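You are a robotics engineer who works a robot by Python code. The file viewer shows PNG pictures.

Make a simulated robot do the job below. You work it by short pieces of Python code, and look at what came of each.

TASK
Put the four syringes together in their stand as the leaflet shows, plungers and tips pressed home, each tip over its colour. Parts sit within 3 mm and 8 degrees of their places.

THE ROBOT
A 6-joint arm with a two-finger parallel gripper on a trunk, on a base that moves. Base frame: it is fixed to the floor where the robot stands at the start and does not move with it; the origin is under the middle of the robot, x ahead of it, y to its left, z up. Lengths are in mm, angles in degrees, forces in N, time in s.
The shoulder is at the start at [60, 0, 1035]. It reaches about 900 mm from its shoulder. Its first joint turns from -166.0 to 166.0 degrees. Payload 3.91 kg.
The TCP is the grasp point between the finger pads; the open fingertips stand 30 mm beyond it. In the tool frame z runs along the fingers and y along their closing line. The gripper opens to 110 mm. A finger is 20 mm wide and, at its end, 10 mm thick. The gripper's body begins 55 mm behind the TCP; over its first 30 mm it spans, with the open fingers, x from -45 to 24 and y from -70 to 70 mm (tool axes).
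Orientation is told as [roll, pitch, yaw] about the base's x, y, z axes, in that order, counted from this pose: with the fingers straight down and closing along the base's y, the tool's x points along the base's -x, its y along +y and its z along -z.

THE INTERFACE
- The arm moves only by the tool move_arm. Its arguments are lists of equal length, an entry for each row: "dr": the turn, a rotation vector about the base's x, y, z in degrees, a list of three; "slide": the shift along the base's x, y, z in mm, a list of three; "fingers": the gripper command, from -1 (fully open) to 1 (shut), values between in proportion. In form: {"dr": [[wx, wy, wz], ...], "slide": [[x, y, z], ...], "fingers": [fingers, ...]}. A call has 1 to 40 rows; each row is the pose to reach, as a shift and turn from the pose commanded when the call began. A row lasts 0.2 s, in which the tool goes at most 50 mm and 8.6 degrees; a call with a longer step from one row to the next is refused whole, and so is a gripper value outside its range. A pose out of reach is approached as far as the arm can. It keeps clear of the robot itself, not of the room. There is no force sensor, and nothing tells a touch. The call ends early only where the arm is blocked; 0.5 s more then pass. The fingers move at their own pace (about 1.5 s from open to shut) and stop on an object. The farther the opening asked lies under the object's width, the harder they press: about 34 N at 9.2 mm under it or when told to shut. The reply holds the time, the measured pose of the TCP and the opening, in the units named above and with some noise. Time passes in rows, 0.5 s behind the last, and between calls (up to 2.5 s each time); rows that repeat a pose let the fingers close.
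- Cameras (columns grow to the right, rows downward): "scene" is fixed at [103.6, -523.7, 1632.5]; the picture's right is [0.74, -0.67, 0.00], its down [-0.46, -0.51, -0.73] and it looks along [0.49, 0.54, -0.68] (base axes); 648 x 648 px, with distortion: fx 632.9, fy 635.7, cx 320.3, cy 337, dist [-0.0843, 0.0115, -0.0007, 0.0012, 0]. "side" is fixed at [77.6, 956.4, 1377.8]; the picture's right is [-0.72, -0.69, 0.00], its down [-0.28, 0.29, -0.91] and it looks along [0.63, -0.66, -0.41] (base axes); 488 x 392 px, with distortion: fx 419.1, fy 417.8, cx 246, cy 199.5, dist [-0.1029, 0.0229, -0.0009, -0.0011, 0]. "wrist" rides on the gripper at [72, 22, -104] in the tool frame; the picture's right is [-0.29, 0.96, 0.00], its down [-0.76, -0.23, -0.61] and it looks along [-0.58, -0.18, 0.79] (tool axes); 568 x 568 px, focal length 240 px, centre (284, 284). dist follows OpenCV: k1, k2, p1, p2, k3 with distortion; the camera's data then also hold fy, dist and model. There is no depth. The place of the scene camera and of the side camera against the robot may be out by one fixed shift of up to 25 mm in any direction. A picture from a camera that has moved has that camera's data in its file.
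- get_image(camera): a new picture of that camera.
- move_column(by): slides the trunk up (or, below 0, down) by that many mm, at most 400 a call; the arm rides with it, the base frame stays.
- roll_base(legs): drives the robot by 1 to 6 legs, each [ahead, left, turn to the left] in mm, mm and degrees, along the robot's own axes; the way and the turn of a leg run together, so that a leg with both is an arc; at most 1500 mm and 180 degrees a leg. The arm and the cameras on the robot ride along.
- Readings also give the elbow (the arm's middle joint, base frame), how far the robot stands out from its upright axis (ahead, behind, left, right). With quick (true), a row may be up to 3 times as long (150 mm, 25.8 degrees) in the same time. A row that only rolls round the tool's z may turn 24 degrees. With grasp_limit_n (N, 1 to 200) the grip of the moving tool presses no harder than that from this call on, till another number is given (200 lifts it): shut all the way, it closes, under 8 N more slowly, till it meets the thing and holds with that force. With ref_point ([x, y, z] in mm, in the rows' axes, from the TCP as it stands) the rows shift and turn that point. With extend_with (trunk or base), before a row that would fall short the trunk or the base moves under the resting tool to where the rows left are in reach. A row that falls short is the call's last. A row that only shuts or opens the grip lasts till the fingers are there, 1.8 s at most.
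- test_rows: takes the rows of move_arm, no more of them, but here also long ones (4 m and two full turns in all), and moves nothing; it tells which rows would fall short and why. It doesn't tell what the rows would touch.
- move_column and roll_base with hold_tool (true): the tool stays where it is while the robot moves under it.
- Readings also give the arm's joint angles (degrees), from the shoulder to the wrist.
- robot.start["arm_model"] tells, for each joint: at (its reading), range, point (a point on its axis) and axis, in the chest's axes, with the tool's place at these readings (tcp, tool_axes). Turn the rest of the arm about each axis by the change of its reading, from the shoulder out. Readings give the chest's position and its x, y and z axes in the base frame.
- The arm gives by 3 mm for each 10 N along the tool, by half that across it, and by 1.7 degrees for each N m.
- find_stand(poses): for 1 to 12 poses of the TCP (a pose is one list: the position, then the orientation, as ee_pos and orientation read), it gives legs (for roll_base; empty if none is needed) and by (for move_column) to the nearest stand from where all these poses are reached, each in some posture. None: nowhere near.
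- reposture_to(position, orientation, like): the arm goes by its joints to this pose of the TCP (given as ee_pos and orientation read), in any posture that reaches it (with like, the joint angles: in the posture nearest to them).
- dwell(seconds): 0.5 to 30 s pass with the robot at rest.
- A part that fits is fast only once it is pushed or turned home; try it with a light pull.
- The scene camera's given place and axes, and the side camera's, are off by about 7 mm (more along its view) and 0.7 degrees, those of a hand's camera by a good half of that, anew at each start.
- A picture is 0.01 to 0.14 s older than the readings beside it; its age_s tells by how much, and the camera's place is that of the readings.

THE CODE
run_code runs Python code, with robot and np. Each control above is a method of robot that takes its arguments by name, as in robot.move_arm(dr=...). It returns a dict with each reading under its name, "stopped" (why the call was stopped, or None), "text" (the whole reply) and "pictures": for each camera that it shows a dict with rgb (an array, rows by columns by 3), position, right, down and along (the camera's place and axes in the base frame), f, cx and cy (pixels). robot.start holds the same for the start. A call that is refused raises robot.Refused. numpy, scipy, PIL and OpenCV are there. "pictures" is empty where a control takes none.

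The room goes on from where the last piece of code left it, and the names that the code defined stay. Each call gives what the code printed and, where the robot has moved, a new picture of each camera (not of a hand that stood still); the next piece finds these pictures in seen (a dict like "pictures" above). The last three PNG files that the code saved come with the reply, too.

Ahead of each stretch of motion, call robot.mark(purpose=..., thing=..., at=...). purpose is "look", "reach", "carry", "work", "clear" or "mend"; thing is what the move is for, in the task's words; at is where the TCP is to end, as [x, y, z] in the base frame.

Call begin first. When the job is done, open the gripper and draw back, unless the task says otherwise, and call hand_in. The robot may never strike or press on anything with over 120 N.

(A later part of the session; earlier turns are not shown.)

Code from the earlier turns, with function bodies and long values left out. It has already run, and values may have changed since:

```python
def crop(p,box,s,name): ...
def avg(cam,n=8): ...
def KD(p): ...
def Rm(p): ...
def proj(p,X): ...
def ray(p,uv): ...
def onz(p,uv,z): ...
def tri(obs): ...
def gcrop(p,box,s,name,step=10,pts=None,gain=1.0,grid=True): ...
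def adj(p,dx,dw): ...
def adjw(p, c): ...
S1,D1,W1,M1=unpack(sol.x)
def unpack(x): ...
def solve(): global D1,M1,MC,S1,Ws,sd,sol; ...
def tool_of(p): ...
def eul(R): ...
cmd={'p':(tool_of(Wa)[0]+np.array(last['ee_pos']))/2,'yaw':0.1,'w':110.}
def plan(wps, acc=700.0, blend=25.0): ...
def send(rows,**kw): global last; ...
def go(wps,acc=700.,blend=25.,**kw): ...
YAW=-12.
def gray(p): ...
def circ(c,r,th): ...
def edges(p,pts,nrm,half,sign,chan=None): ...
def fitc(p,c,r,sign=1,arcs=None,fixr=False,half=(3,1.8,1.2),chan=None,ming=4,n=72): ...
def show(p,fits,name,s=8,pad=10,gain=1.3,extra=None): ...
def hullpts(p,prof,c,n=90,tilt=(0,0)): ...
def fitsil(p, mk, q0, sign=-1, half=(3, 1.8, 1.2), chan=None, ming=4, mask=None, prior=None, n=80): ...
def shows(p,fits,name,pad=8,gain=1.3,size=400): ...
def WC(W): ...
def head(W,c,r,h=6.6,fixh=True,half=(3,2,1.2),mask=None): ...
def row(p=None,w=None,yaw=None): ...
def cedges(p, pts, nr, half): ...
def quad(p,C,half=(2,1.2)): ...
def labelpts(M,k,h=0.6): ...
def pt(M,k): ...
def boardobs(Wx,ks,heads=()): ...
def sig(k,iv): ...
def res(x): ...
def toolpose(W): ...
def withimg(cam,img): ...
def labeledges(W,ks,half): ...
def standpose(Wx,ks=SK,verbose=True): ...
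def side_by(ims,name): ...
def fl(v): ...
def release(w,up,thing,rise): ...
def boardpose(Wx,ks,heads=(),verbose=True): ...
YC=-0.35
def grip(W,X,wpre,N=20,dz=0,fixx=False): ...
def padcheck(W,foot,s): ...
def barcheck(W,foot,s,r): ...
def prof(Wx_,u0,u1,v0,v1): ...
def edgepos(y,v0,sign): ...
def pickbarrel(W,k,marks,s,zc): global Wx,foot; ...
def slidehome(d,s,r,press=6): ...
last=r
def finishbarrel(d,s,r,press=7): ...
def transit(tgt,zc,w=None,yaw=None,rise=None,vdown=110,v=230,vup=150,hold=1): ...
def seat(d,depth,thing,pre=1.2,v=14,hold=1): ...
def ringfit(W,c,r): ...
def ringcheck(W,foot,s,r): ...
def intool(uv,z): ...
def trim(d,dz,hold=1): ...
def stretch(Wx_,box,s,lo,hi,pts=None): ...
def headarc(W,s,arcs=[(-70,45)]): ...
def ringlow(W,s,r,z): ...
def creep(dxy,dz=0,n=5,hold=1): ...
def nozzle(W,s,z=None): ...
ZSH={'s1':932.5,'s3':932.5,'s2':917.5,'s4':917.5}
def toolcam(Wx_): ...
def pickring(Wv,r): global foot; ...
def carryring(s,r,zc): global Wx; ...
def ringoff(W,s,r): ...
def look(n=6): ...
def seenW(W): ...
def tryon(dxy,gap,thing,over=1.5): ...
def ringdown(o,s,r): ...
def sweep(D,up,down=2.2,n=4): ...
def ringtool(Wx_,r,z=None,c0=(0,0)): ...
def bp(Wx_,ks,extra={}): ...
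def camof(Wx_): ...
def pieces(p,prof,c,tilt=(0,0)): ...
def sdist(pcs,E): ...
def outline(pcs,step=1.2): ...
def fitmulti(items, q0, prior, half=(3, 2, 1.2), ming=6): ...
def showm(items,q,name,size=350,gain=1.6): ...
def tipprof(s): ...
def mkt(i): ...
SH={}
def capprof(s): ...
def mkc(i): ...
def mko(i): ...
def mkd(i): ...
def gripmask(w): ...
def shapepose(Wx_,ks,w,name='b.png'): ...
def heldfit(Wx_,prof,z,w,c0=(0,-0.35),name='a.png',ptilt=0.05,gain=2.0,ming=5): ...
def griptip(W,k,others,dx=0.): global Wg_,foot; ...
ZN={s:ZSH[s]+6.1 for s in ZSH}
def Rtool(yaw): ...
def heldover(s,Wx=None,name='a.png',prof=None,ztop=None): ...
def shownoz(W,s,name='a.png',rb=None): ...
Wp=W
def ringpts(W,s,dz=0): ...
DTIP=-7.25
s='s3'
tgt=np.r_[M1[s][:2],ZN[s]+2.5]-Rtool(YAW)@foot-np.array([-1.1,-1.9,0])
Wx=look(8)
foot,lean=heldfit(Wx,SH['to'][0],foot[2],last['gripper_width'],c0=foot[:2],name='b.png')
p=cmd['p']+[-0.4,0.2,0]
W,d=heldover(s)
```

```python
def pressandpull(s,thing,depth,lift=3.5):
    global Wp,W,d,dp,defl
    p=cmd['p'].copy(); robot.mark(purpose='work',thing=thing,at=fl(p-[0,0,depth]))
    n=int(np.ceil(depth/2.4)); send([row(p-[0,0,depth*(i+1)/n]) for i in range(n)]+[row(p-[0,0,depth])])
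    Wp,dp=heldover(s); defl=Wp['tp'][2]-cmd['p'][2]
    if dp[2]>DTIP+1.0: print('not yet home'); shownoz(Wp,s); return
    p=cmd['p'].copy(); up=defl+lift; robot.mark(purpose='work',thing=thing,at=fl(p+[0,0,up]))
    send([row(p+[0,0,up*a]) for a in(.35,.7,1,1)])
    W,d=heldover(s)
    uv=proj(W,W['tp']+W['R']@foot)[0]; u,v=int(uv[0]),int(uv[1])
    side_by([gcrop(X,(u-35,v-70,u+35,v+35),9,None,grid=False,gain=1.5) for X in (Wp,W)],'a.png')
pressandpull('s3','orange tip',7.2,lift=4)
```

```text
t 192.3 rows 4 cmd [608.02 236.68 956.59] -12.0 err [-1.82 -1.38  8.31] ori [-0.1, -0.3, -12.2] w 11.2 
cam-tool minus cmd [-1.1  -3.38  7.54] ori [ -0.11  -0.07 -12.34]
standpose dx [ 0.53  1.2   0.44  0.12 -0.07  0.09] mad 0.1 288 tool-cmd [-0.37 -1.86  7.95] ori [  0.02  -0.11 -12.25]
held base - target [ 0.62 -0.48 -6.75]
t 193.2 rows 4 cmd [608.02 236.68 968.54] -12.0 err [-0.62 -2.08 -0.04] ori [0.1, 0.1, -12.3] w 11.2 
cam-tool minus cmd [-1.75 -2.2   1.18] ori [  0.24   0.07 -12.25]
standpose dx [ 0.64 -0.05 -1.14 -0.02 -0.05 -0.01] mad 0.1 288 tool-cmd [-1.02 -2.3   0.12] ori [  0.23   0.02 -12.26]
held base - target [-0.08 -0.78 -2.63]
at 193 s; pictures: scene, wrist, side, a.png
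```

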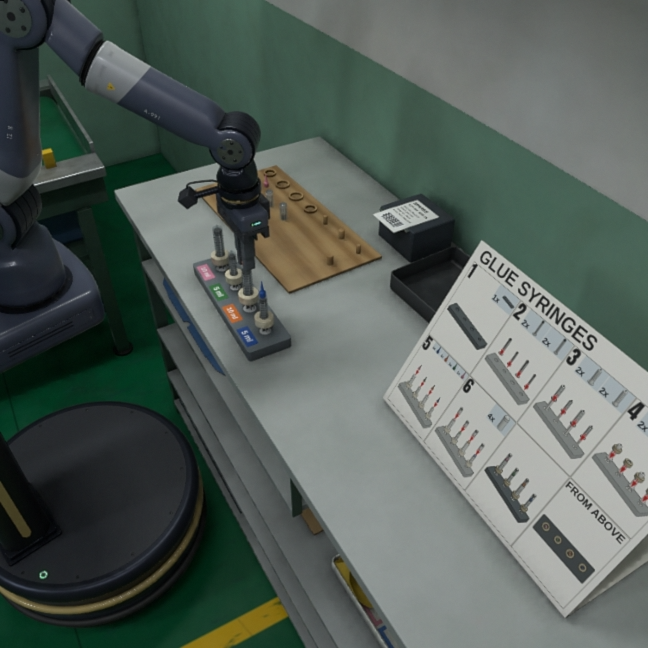

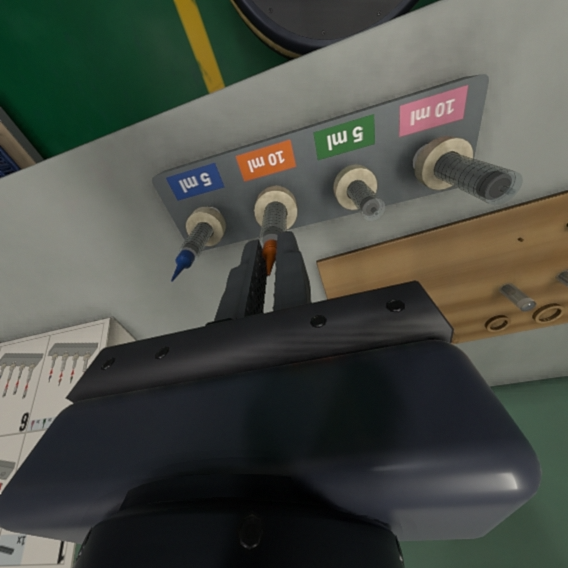

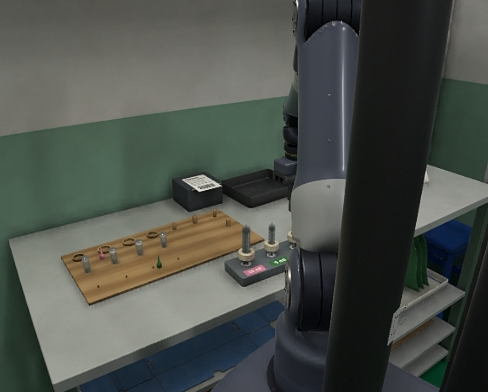

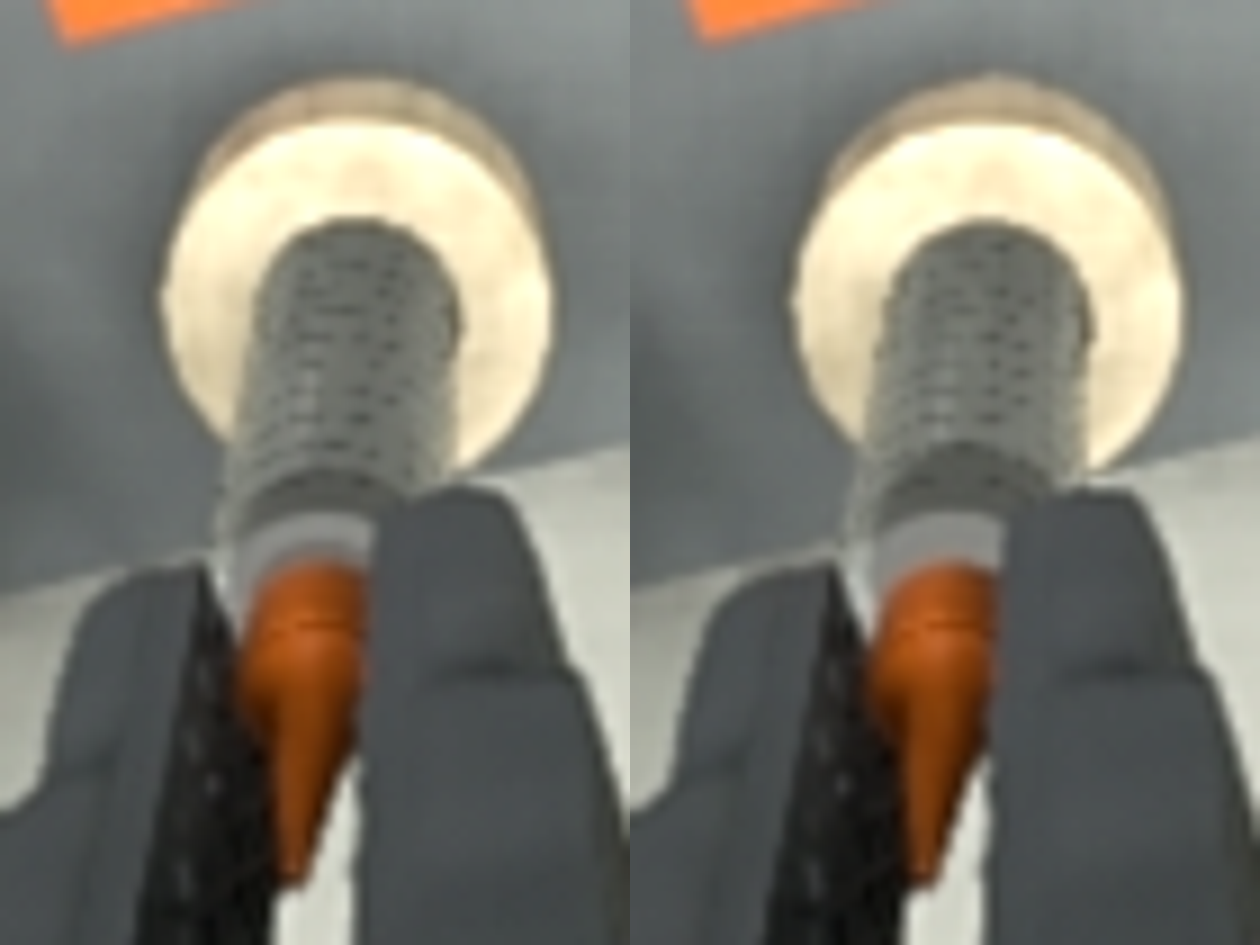

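```python
def setback(s,thing,extra=3.0):
    dz=d[2]-dp[2]+extra; p=cmd['p'].copy(); robot.mark(purpose='work',thing=thing,at=fl(p-[0,0,dz]))
    send([row(p-[0,0,dz*a]) for a in(.4,.8,1,1)])
    Wq,dq=heldover(s); return dq,Wq['tp'][2]-cmd['p'][2]
k='tg'; YG=50.
tgt=np.r_[SH[k][1][:2],858.0]-np.array([-1.1,-1.6,0])-Rtool(YG)@np.array([-1.5,YC,0])
r=robot.test_rows(dr=[[0,0,YG-YAW]],slide=[fl(tgt-cmd['p'])],fingers=[0.5]); print(r['text'])
dq,df=setback('s3','orange tip')
assert abs(dq[2]-dp[2])<0.8
release(25,max(df-0.7,0),'orange tip',42)
robot.mark(purpose='reach',thing='green tip',at=fl(tgt))
tg2=tgt+[0,0,5]
transit(tg2,(1008,925),w=25,yaw=YG,vdown=90,hold=2)
Wx=look(8); W=shapepose(Wx,['tg','tp','c1','c2','c3','c4','d1','d2','d3','d4'],last['gripper_width'])
print(W['R'].T@(SH[k][1]-W['tp']),W['R'].T@(SH['d3'][1]-W['tp']))
```

```text
every row is in reach
t 194.1 rows 4 cmd [608.02 236.68 961.42] -12.0 err [-0.62 -2.28  2.18] ori [0.0, 0.0, -12.3] w 11.2 
cam-tool minus cmd [ 0.34 -2.52  4.26] ori [  0.08  -0.08 -12.13]
standpose dx [-0.63  0.36 -0.66  0.04  0.08 -0.12] mad 0.1 288 tool-cmd [-0.54 -2.2   3.46] ori [  0.1    0.01 -12.25]
held base - target [ 0.4  -0.76 -6.41]
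t 194.8 rows 2 cmd [608.02 236.68 964.18] -12.0 err [-1.12 -2.28  0.72] ori [0.1, 0.0, -12.0] w 25.2 
t 197.9 rows 15 cmd [790.32 505.67 863.  ] 50.0 err [-0.92 -3.37 -0.8 ] ori [0.0, 0.2, 49.9] w 25.2 
cam-tool minus cmd [-1.55 -2.65 -0.43] ori [ 0.09  0.4  50.  ]
shapepose ['tg', 'c4', 'd4'] dx [ 0.31 -1.53 -1.4   0.    0.07 -0.1 ] sd [0.18 0.21 0.22] tool-cmd [-1.31 -4.3  -1.92] ori [ 0.14  0.44 49.89]
[-3.98  1.15 36.18] [-17.75   4.91  36.09]
at 198 s; pictures: scene, wrist, side, b.png
```

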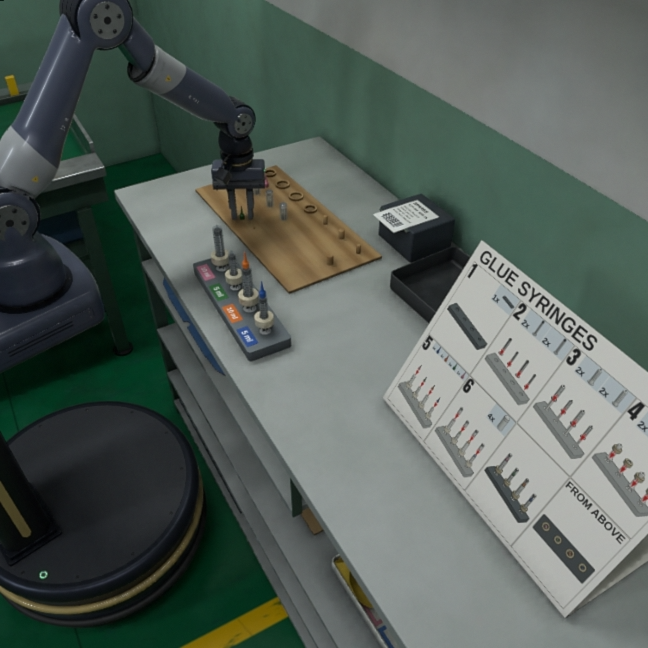

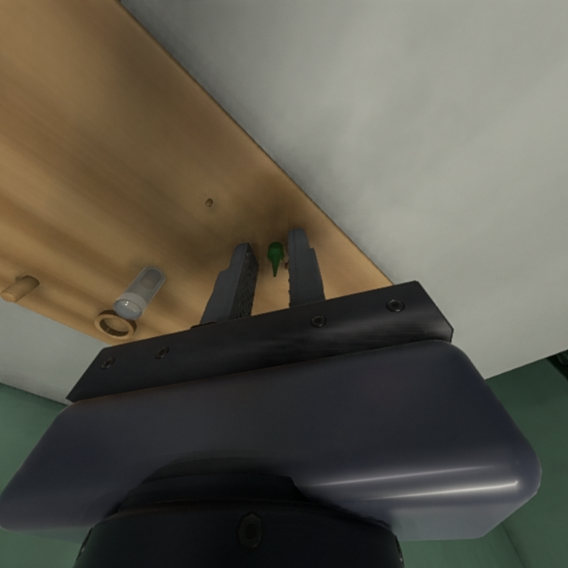

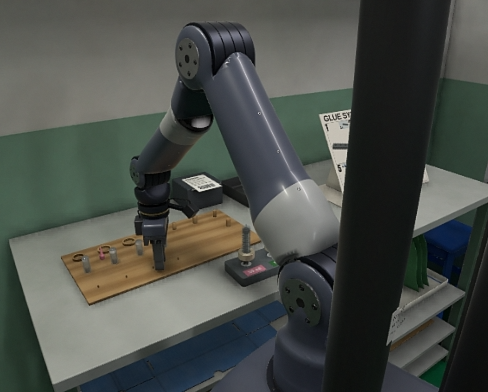

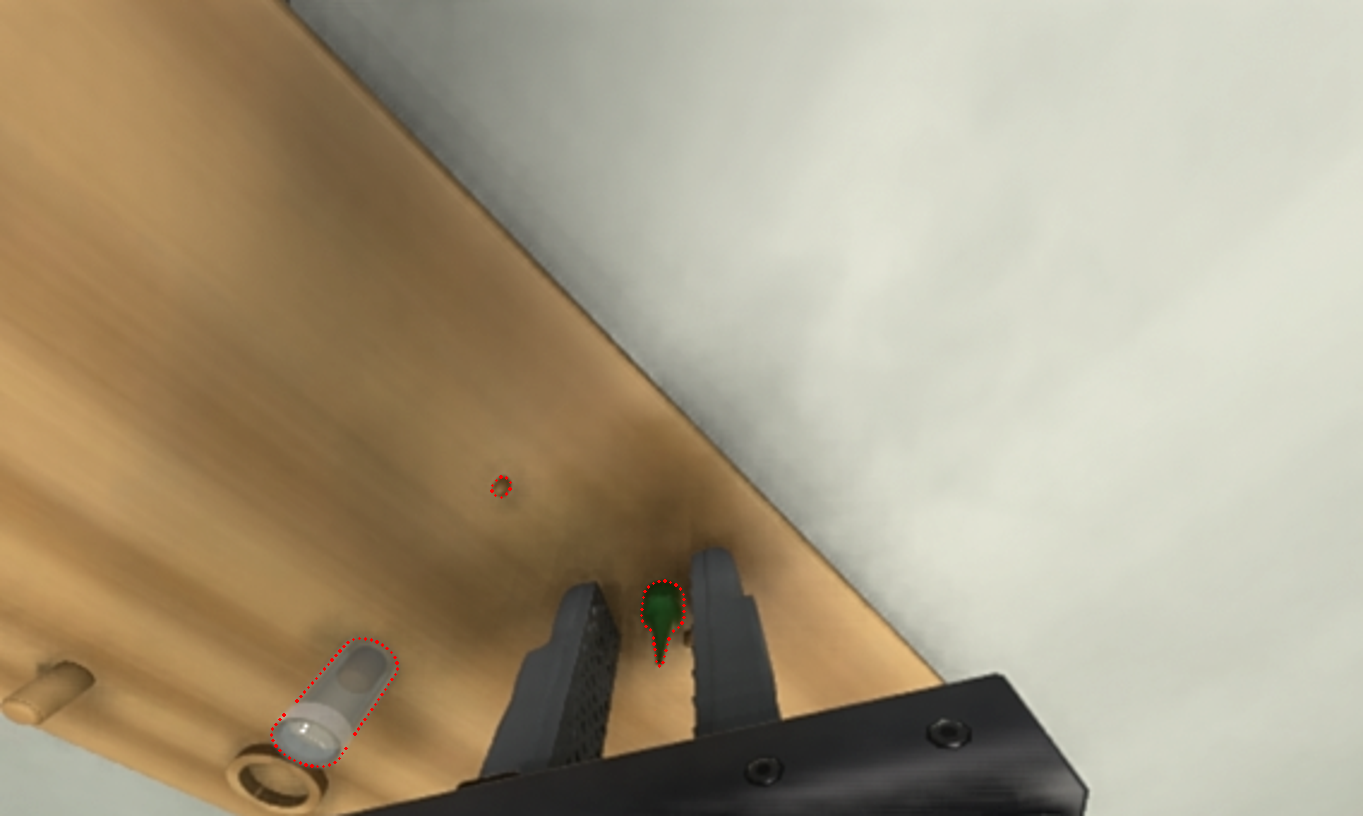

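```python
q=W['R'].T@(SH['tg'][1]-W['tp']); p=cmd['p']+W['R']@np.array([(q[0]+1.5)*.8,(q[1]-YC)*.85,0])-[0,0,4.0]
robot.mark(purpose='reach',thing='green tip',at=fl(p))
send([row((p+cmd['p'])/2+[0,0,0.5],23),row(p,19),row(p,0),row(p,0)],grasp_limit_n=22)
Wg_=look(8); W=shapepose(Wg_,['c4','d4'],last['gripper_width']); z=(W['R'].T@(SH['tg'][1]-W['tp'])); print('where it stood, in tool',z)
foot,lean=heldfit(Wg_,SH['tg'][0],z[2],last['gripper_width'],c0=z[:2]); print(foot)
```

```text
t 199.9 rows 4 cmd [790.63 508.01 858.99] 50.0 err [-0.53 -3.51 -0.49] ori [0.2, 0.1, 49.9] w 11.0 
cam-tool minus cmd [-0.95 -4.1  -2.21] ori [ 0.19  0.28 49.99]
shapepose ['c4', 'd4'] dx [ 0.64 -0.42 -0.34  0.01 -0.02 -0.03] sd [0.23 0.21 0.26] tool-cmd [-0.26 -4.54 -2.52] ori [ 0.18  0.26 49.97]
where it stood, in tool [-1.37  0.82 31.6 ]
held: base [-0.85  0.22] lean deg [-2.67 -1.13] mad 0.18 [31]
[-0.85  0.22 31.6 ]
at 200 s; pictures: scene, wrist, side, b.png, a.png
```

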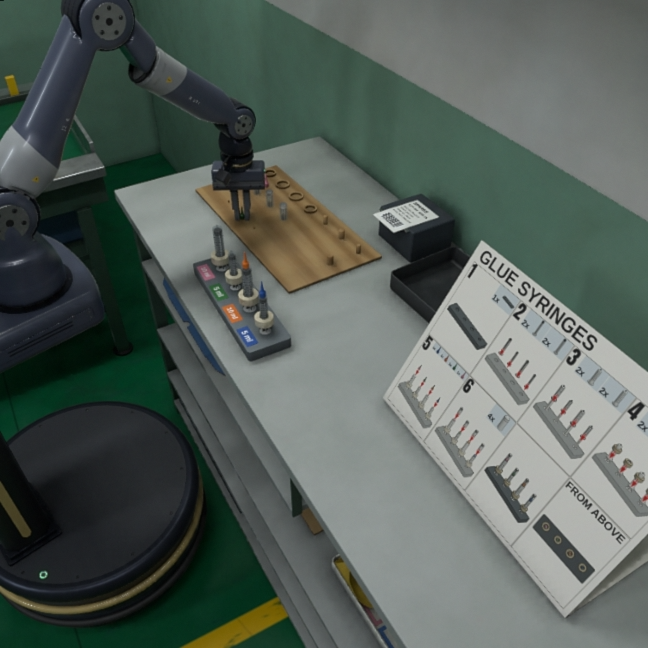

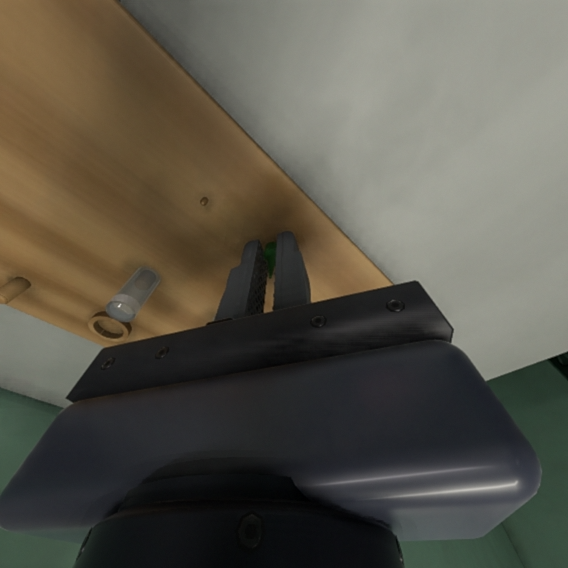

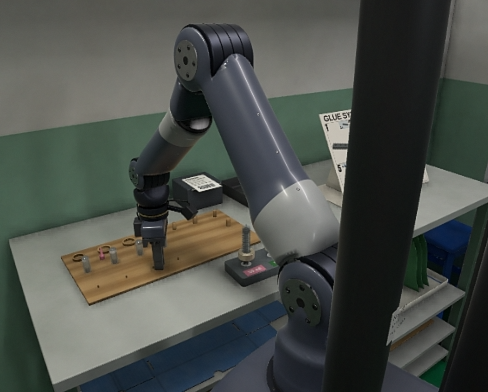

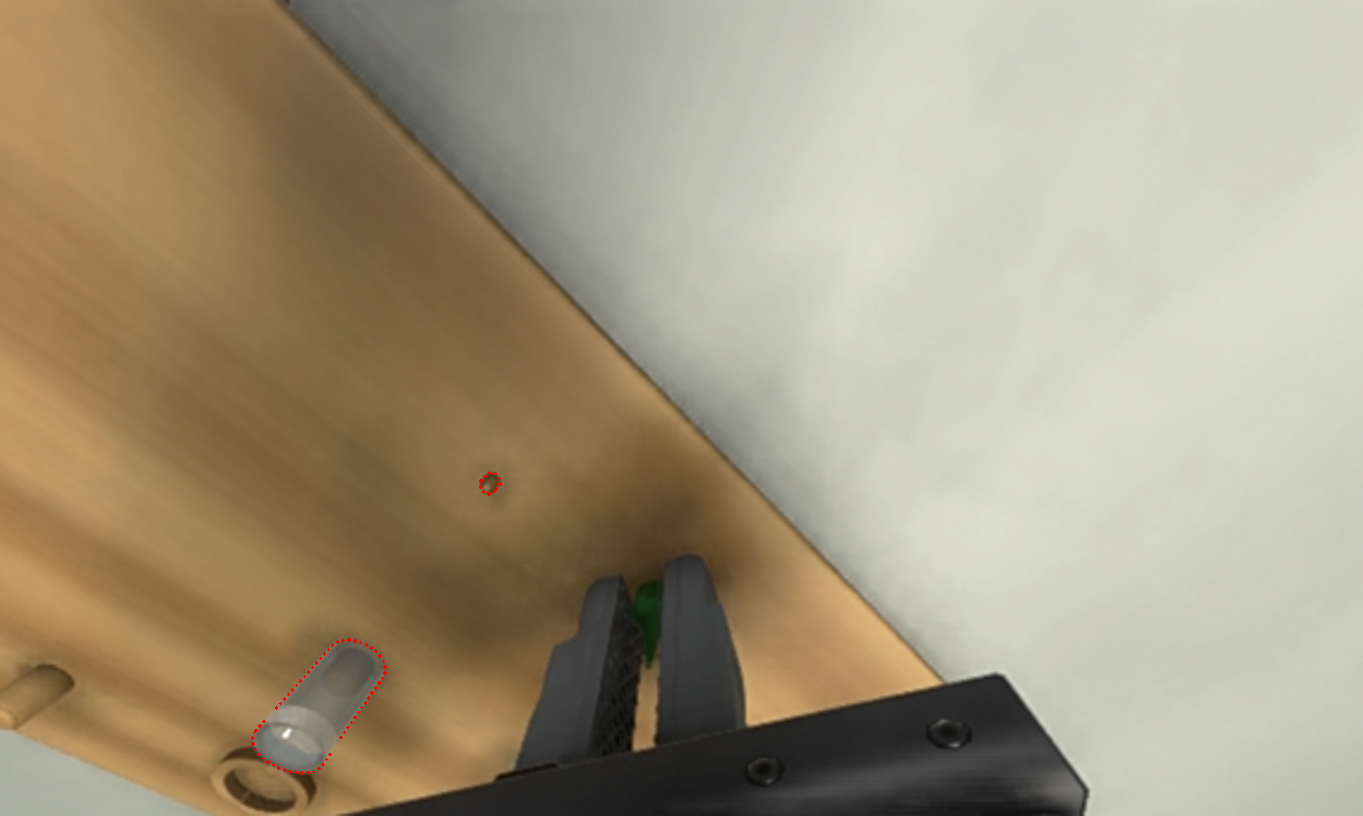

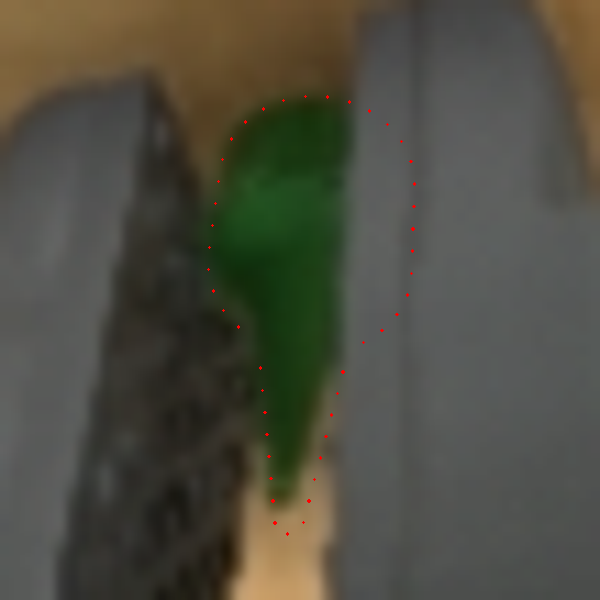

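```python
s='s2'; foot=np.array([-0.9,-0.35,31.9])
tgt=np.r_[M1[s][:2],ZN[s]+2.5]-Rtool(YAW)@foot-np.array([-0.9,-1.7,-0.3])
robot.mark(purpose='carry',thing='green tip',at=fl(tgt))
transit(tgt,(962,tgt[2]+34),yaw=YAW,rise=(8,70),vdown=70,hold=2)
Wx=look(8); foot,lean=heldfit(Wx,SH['tg'][0],foot[2],last['gripper_width'],c0=foot[:2],name='b.png',ptilt=0.02)
W,d=heldover(s,Wx); shownoz(W,s)
```

```text
t 203.2 rows 16 cmd [624.05 305.   958.3 ] -12.0 err [-0.15 -2.6  -1.1 ] ori [0.0, 0.0, -12.2] w 10.9 
cam-tool minus cmd [-0.89 -3.47 -1.2 ] ori [  0.05   0.3  -12.16]
held: base [-0.99 -0.05] lean deg [ 0.55 -0.23] mad 0.16 [35]
standpose dx [ 0.58  0.55  0.26  0.01 -0.05 -0.02] mad 0.1 288 tool-cmd [-0.22 -2.91 -0.87] ori [  0.08   0.25 -12.18]
held base - target [ 0.7  -0.86  1.92]
at 203 s; pictures: scene, wrist, side, b.png, a.png
```

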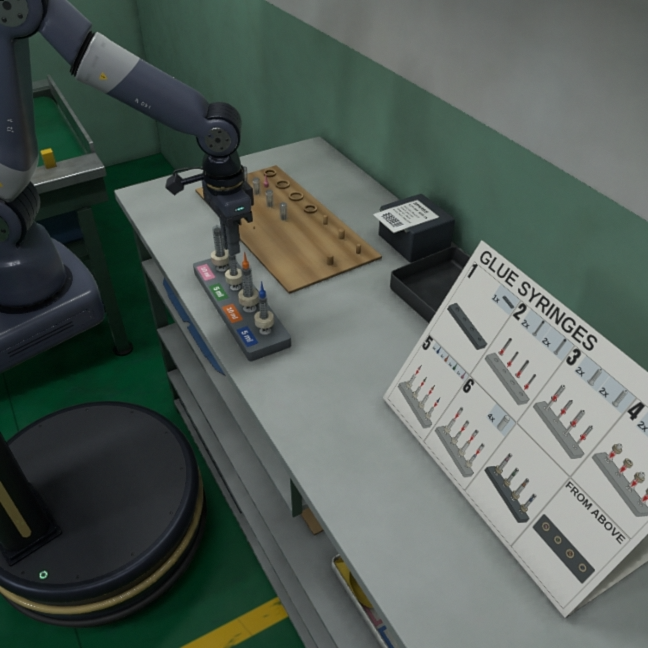

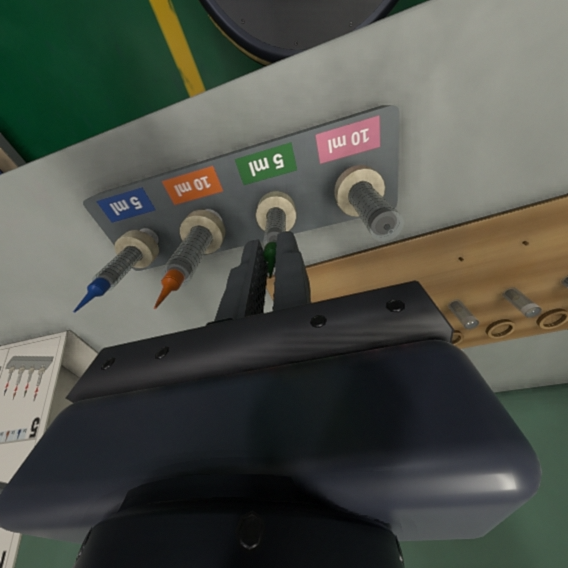

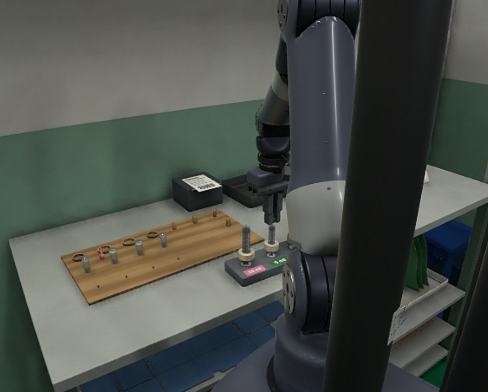

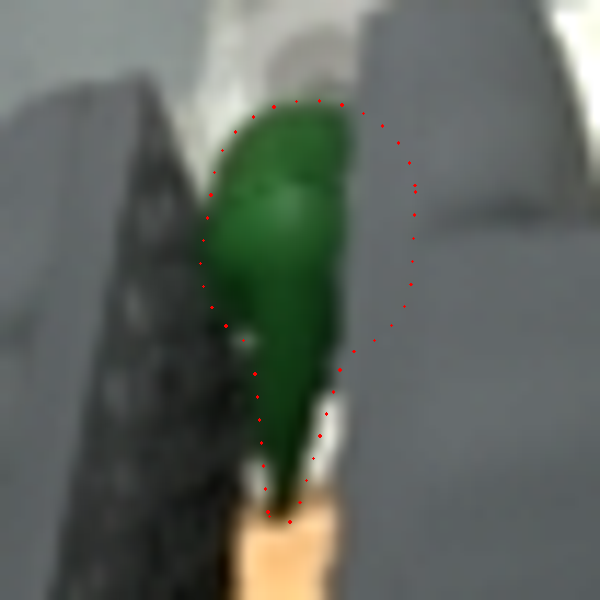

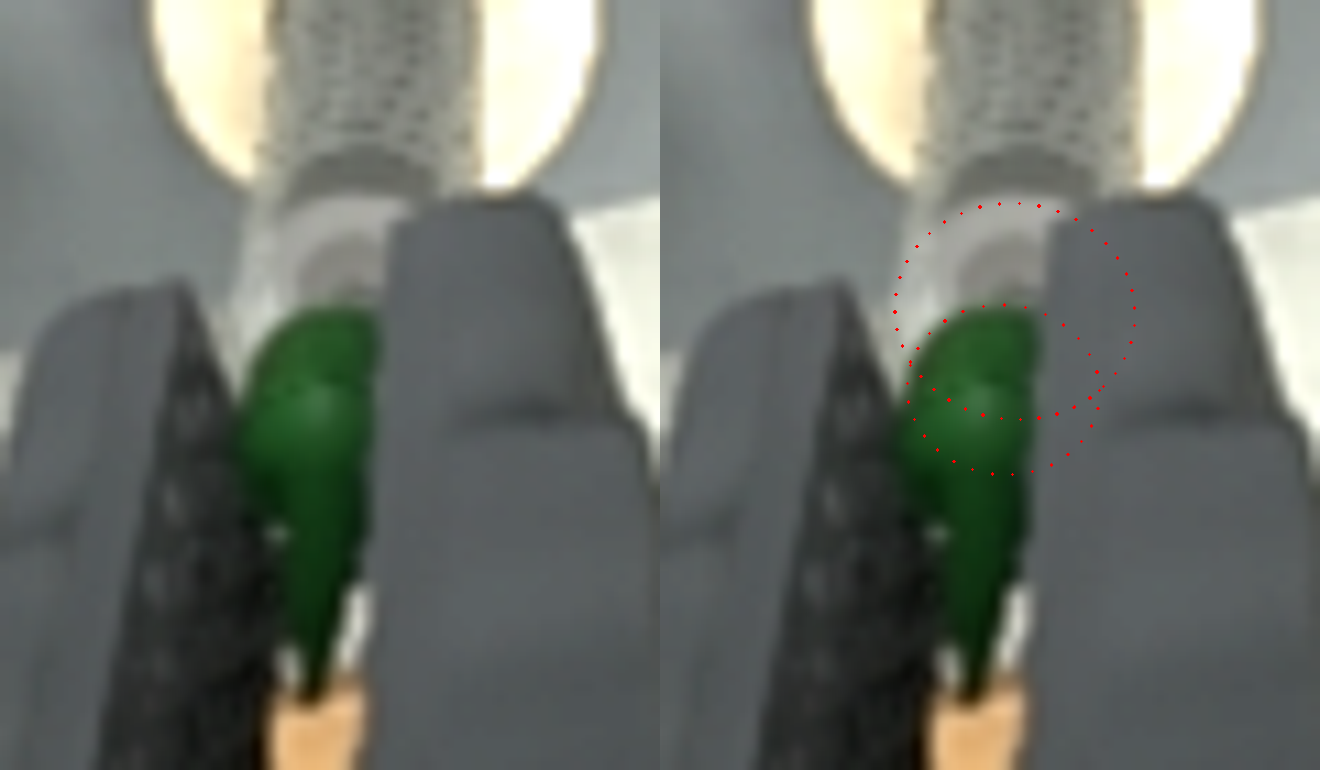

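```python
foot[1]=-0.25
p=cmd['p']+[-0.35,0.55,0]
robot.mark(purpose='work',thing='green tip',at=fl(p-[0,0,7]))
send([row(p-[0,0,z]) for z in(0.6,1.8,3.4,5.2,7,7)])
W,d=heldover(s); shownoz(W,s)
```

```text
t 204.5 rows 6 cmd [623.7  305.55 951.3 ] -12.0 err [-0.2  -2.45 -0.2 ] ori [-0.1, -0.1, -12.2] w 10.9 
cam-tool minus cmd [-1.34 -2.73  1.81] ori [ -0.01   0.16 -12.2 ]
standpose dx [ 0.49  0.37 -0.02  0.04 -0.05  0.04] mad 0.1 288 tool-cmd [-0.72 -2.23  1.8 ] ori [  0.04   0.12 -12.16]
held base - target [-0.13  0.13 -2.41]
at 205 s; pictures: scene, wrist, side, a.png
```

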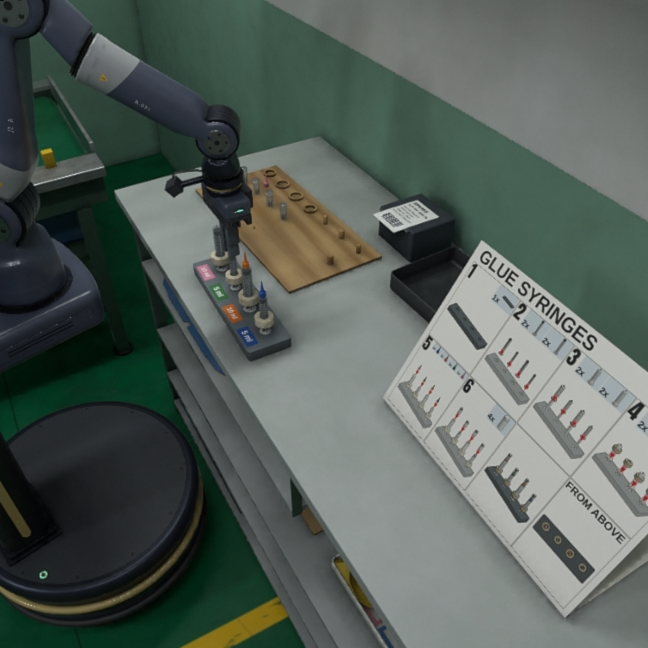

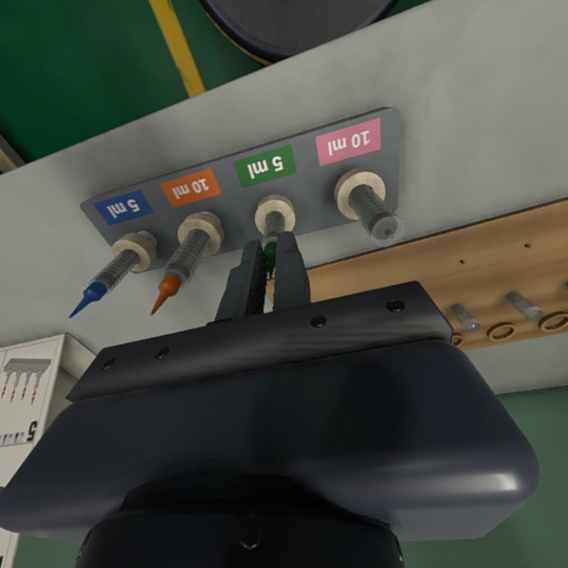

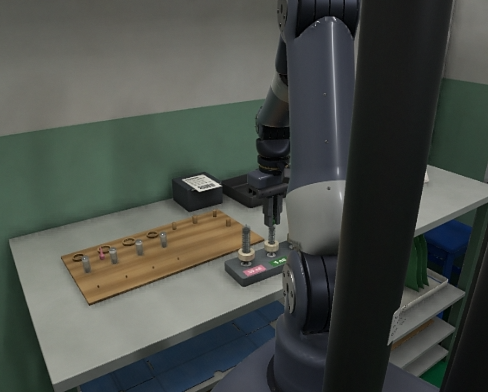

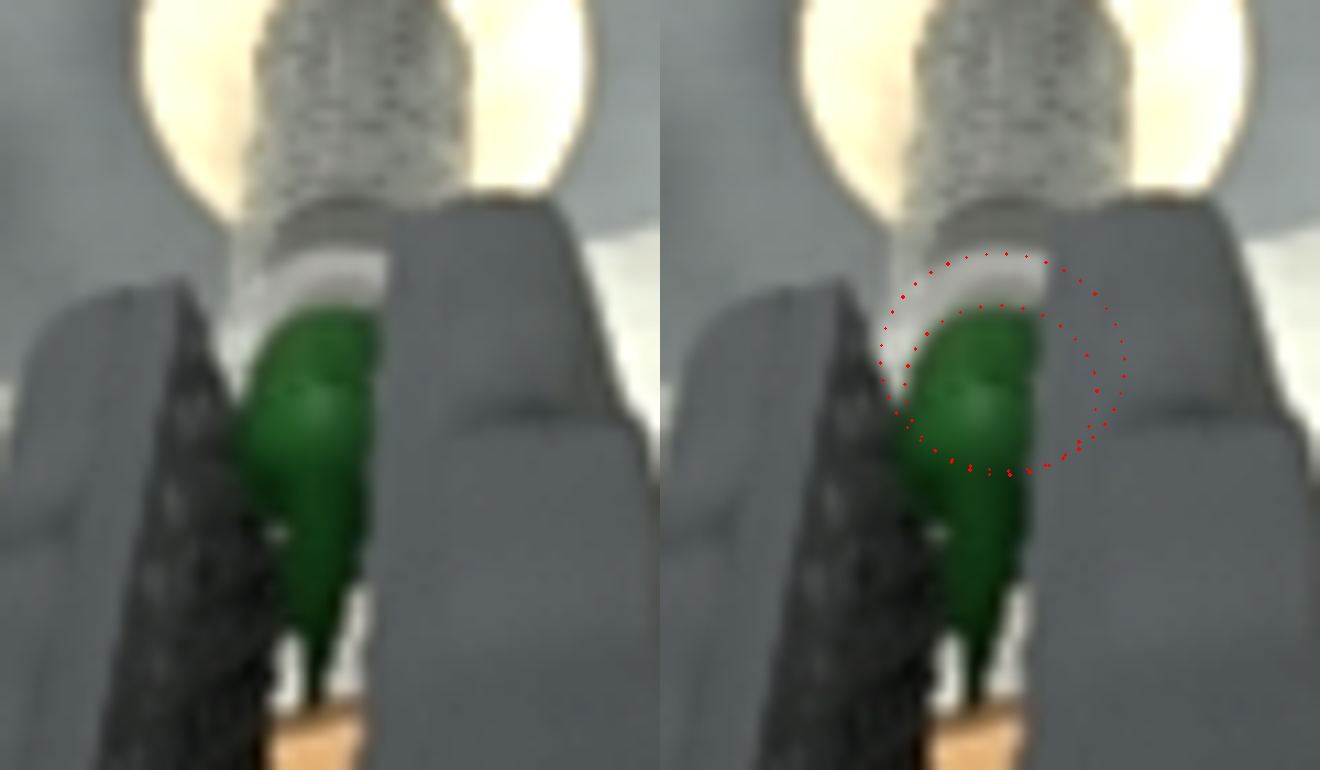

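```python
d0=d.copy(); p=cmd['p'].copy()
robot.mark(purpose='work',thing='green tip',at=fl(p-[0,0,9.8]))
send([row(p-[0,0,z]) for z in(2.2,4.4,4.4)])
W,d=heldover(s)
assert d[2]<d0[2]-1.2
pressandpull(s,'green tip',5.4,lift=4)
```

```text
t 205.3 rows 3 cmd [623.7  305.55 946.9 ] -12.0 err [-1.8  -1.75  3.1 ] ori [-0.1, -0.2, -12.2] w 10.9 
cam-tool minus cmd [-1.99 -2.57  3.34] ori [ -0.1    0.08 -12.15]
standpose dx [ 0.8   0.6  -0.14  0.07 -0.07 -0.  ] mad 0.1 288 tool-cmd [-1.05 -1.83  3.23] ori [ -0.02   0.02 -12.16]
held base - target [-0.41  0.48 -5.37]
t 206.2 rows 4 cmd [623.7  305.55 941.5 ] -12.0 err [-1.3  -1.45  8.2 ] ori [-0.2, -0.3, -12.2] w 10.9 
cam-tool minus cmd [-0.75 -2.69  8.05] ori [ -0.24   0.03 -12.13]
standpose dx [ 0.33  0.99  0.21  0.07 -0.02 -0.02] mad 0.1 288 tool-cmd [-0.4  -1.61  8.24] ori [ -0.17   0.03 -12.15]
held base - target [ 0.22  0.63 -5.75]
not yet home
at 206 s; pictures: scene, wrist, side, a.png
```

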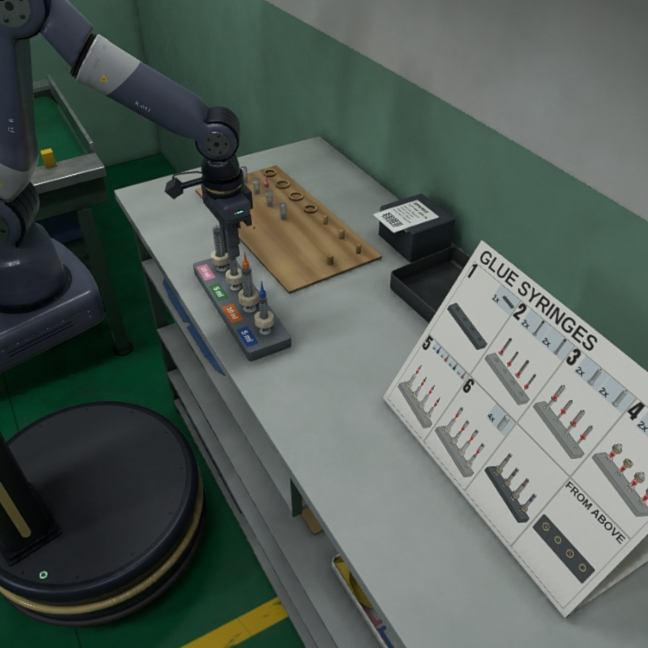

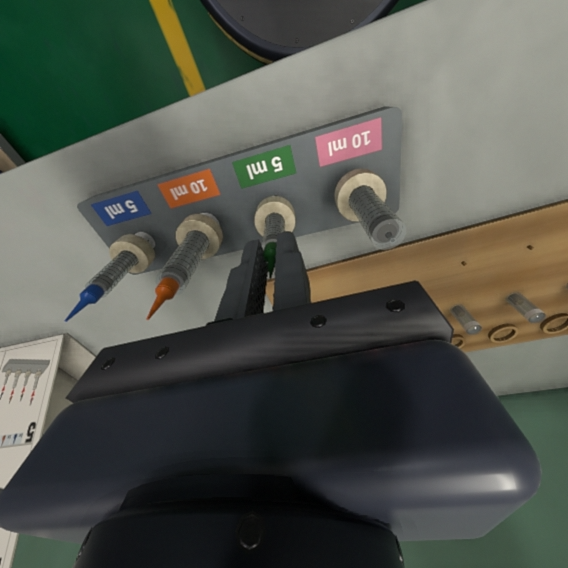

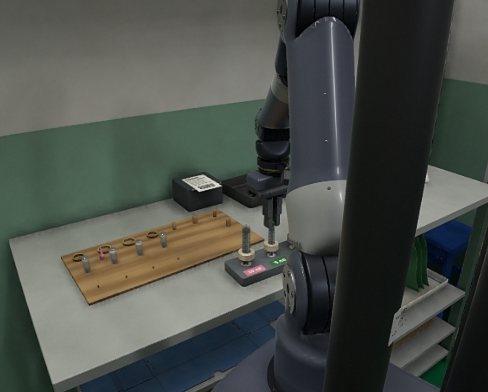

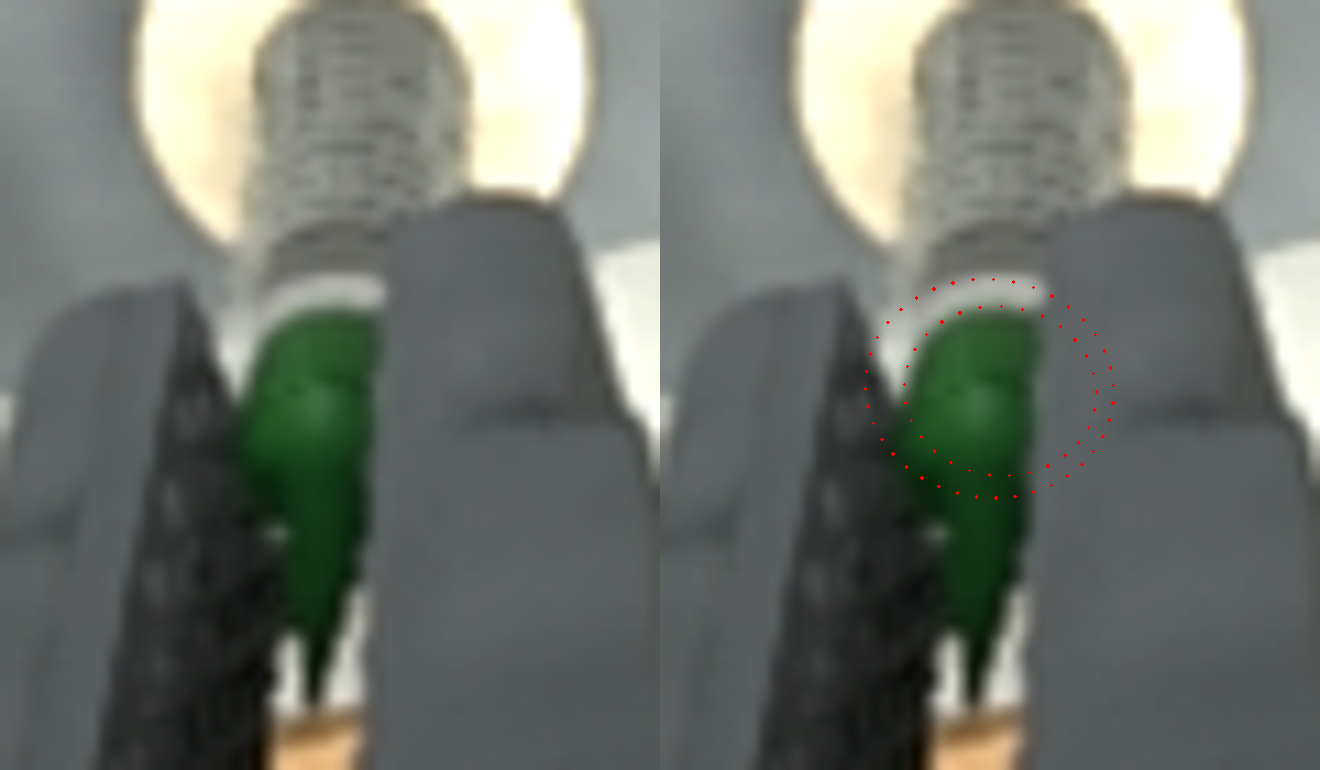

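```python
Wx=look(16); Wq=standpose(Wx)
ims=[]
for s_,k_ in(('s4','tb'),('s3','to')):
    uv=proj(Wq,np.r_[M1[s_][:2],ZSH[s_]])[0]; u,v=int(uv[0]),int(uv[1])
    ims.append(gcrop(Wq,(u-32,v-28,u+28,v+32),11,None,grid=False,gain=1.6))
    items=[(Wq,lambda q,k_=k_:(SH[k_][0],q[:3],(0,0)),lambda p,nr=None:np.ones(len(p),bool))]
    q,mad,ns=fitmulti(items,np.r_[M1[s_][:2],ZSH[s_]],np.array([.4,.4,3]),half=(3,2,1.5,1.2),ming=5)
    print(s_,q-np.r_[M1[s_][:2],ZSH[s_]],mad,ns)
side_by(ims,'a.png')
```

```text
cam-tool minus cmd [-0.75 -2.69  8.05] ori [ -0.24   0.03 -12.13]
standpose dx [ 0.33  0.99  0.22  0.07 -0.02 -0.02] mad 0.1 288 tool-cmd [-0.4  -1.6   8.25] ori [ -0.17   0.03 -12.15]
s4 [ 0.56 -0.44 -1.14] 0.09678354163725071 [93]
s3 [ 0.57 -0.61 -0.67] 0.09985603726092578 [93]
at 206 s; pictures: a.png
```

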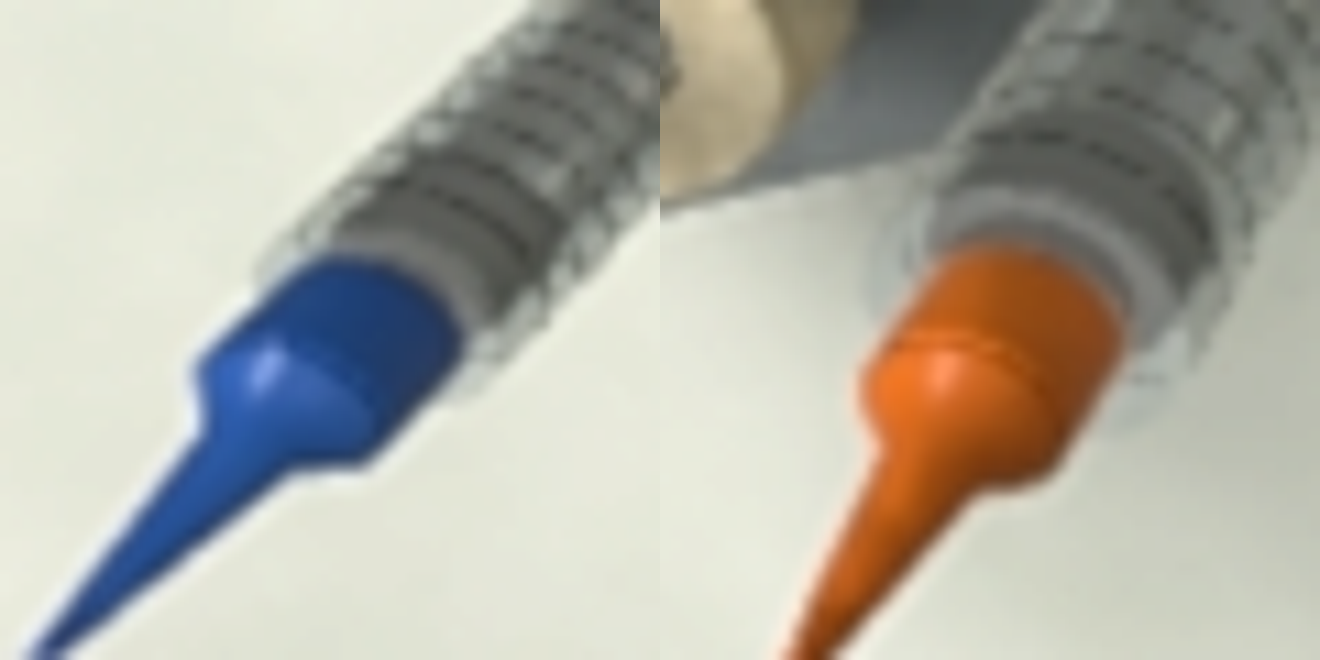

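```python
def pull(s,thing,lift=4):
    global W,d
    p=cmd['p'].copy(); up=defl+lift; robot.mark(purpose='work',thing=thing,at=fl(p+[0,0,up]))
    send([row(p+[0,0,up*a]) for a in(.35,.7,1,1)])
    W,d=heldover(s)
    uv=proj(W,W['tp']+W['R']@foot)[0]; u,v=int(uv[0]),int(uv[1])
    side_by([gcrop(X,(u-35,v-70,u+35,v+35),9,None,grid=False,gain=1.5) for X in (Wp,W)],'a.png')
pull(s,'green tip')
```

```text
t 207.2 rows 4 cmd [623.7  305.55 953.74] -12.0 err [-0.4  -1.65 -0.54] ori [0.1, 0.1, -12.2] w 10.9 
cam-tool minus cmd [-0.83 -3.6   0.42] ori [  0.01   0.11 -12.19]
standpose dx [0.03 1.6  0.02 0.11 0.02 0.05] mad 0.1 288 tool-cmd [-0.79 -1.73  0.33] ori [  0.12   0.15 -12.14]
held base - target [-0.21  0.68 -1.43]
at 207 s; pictures: scene, wrist, side, a.png
```

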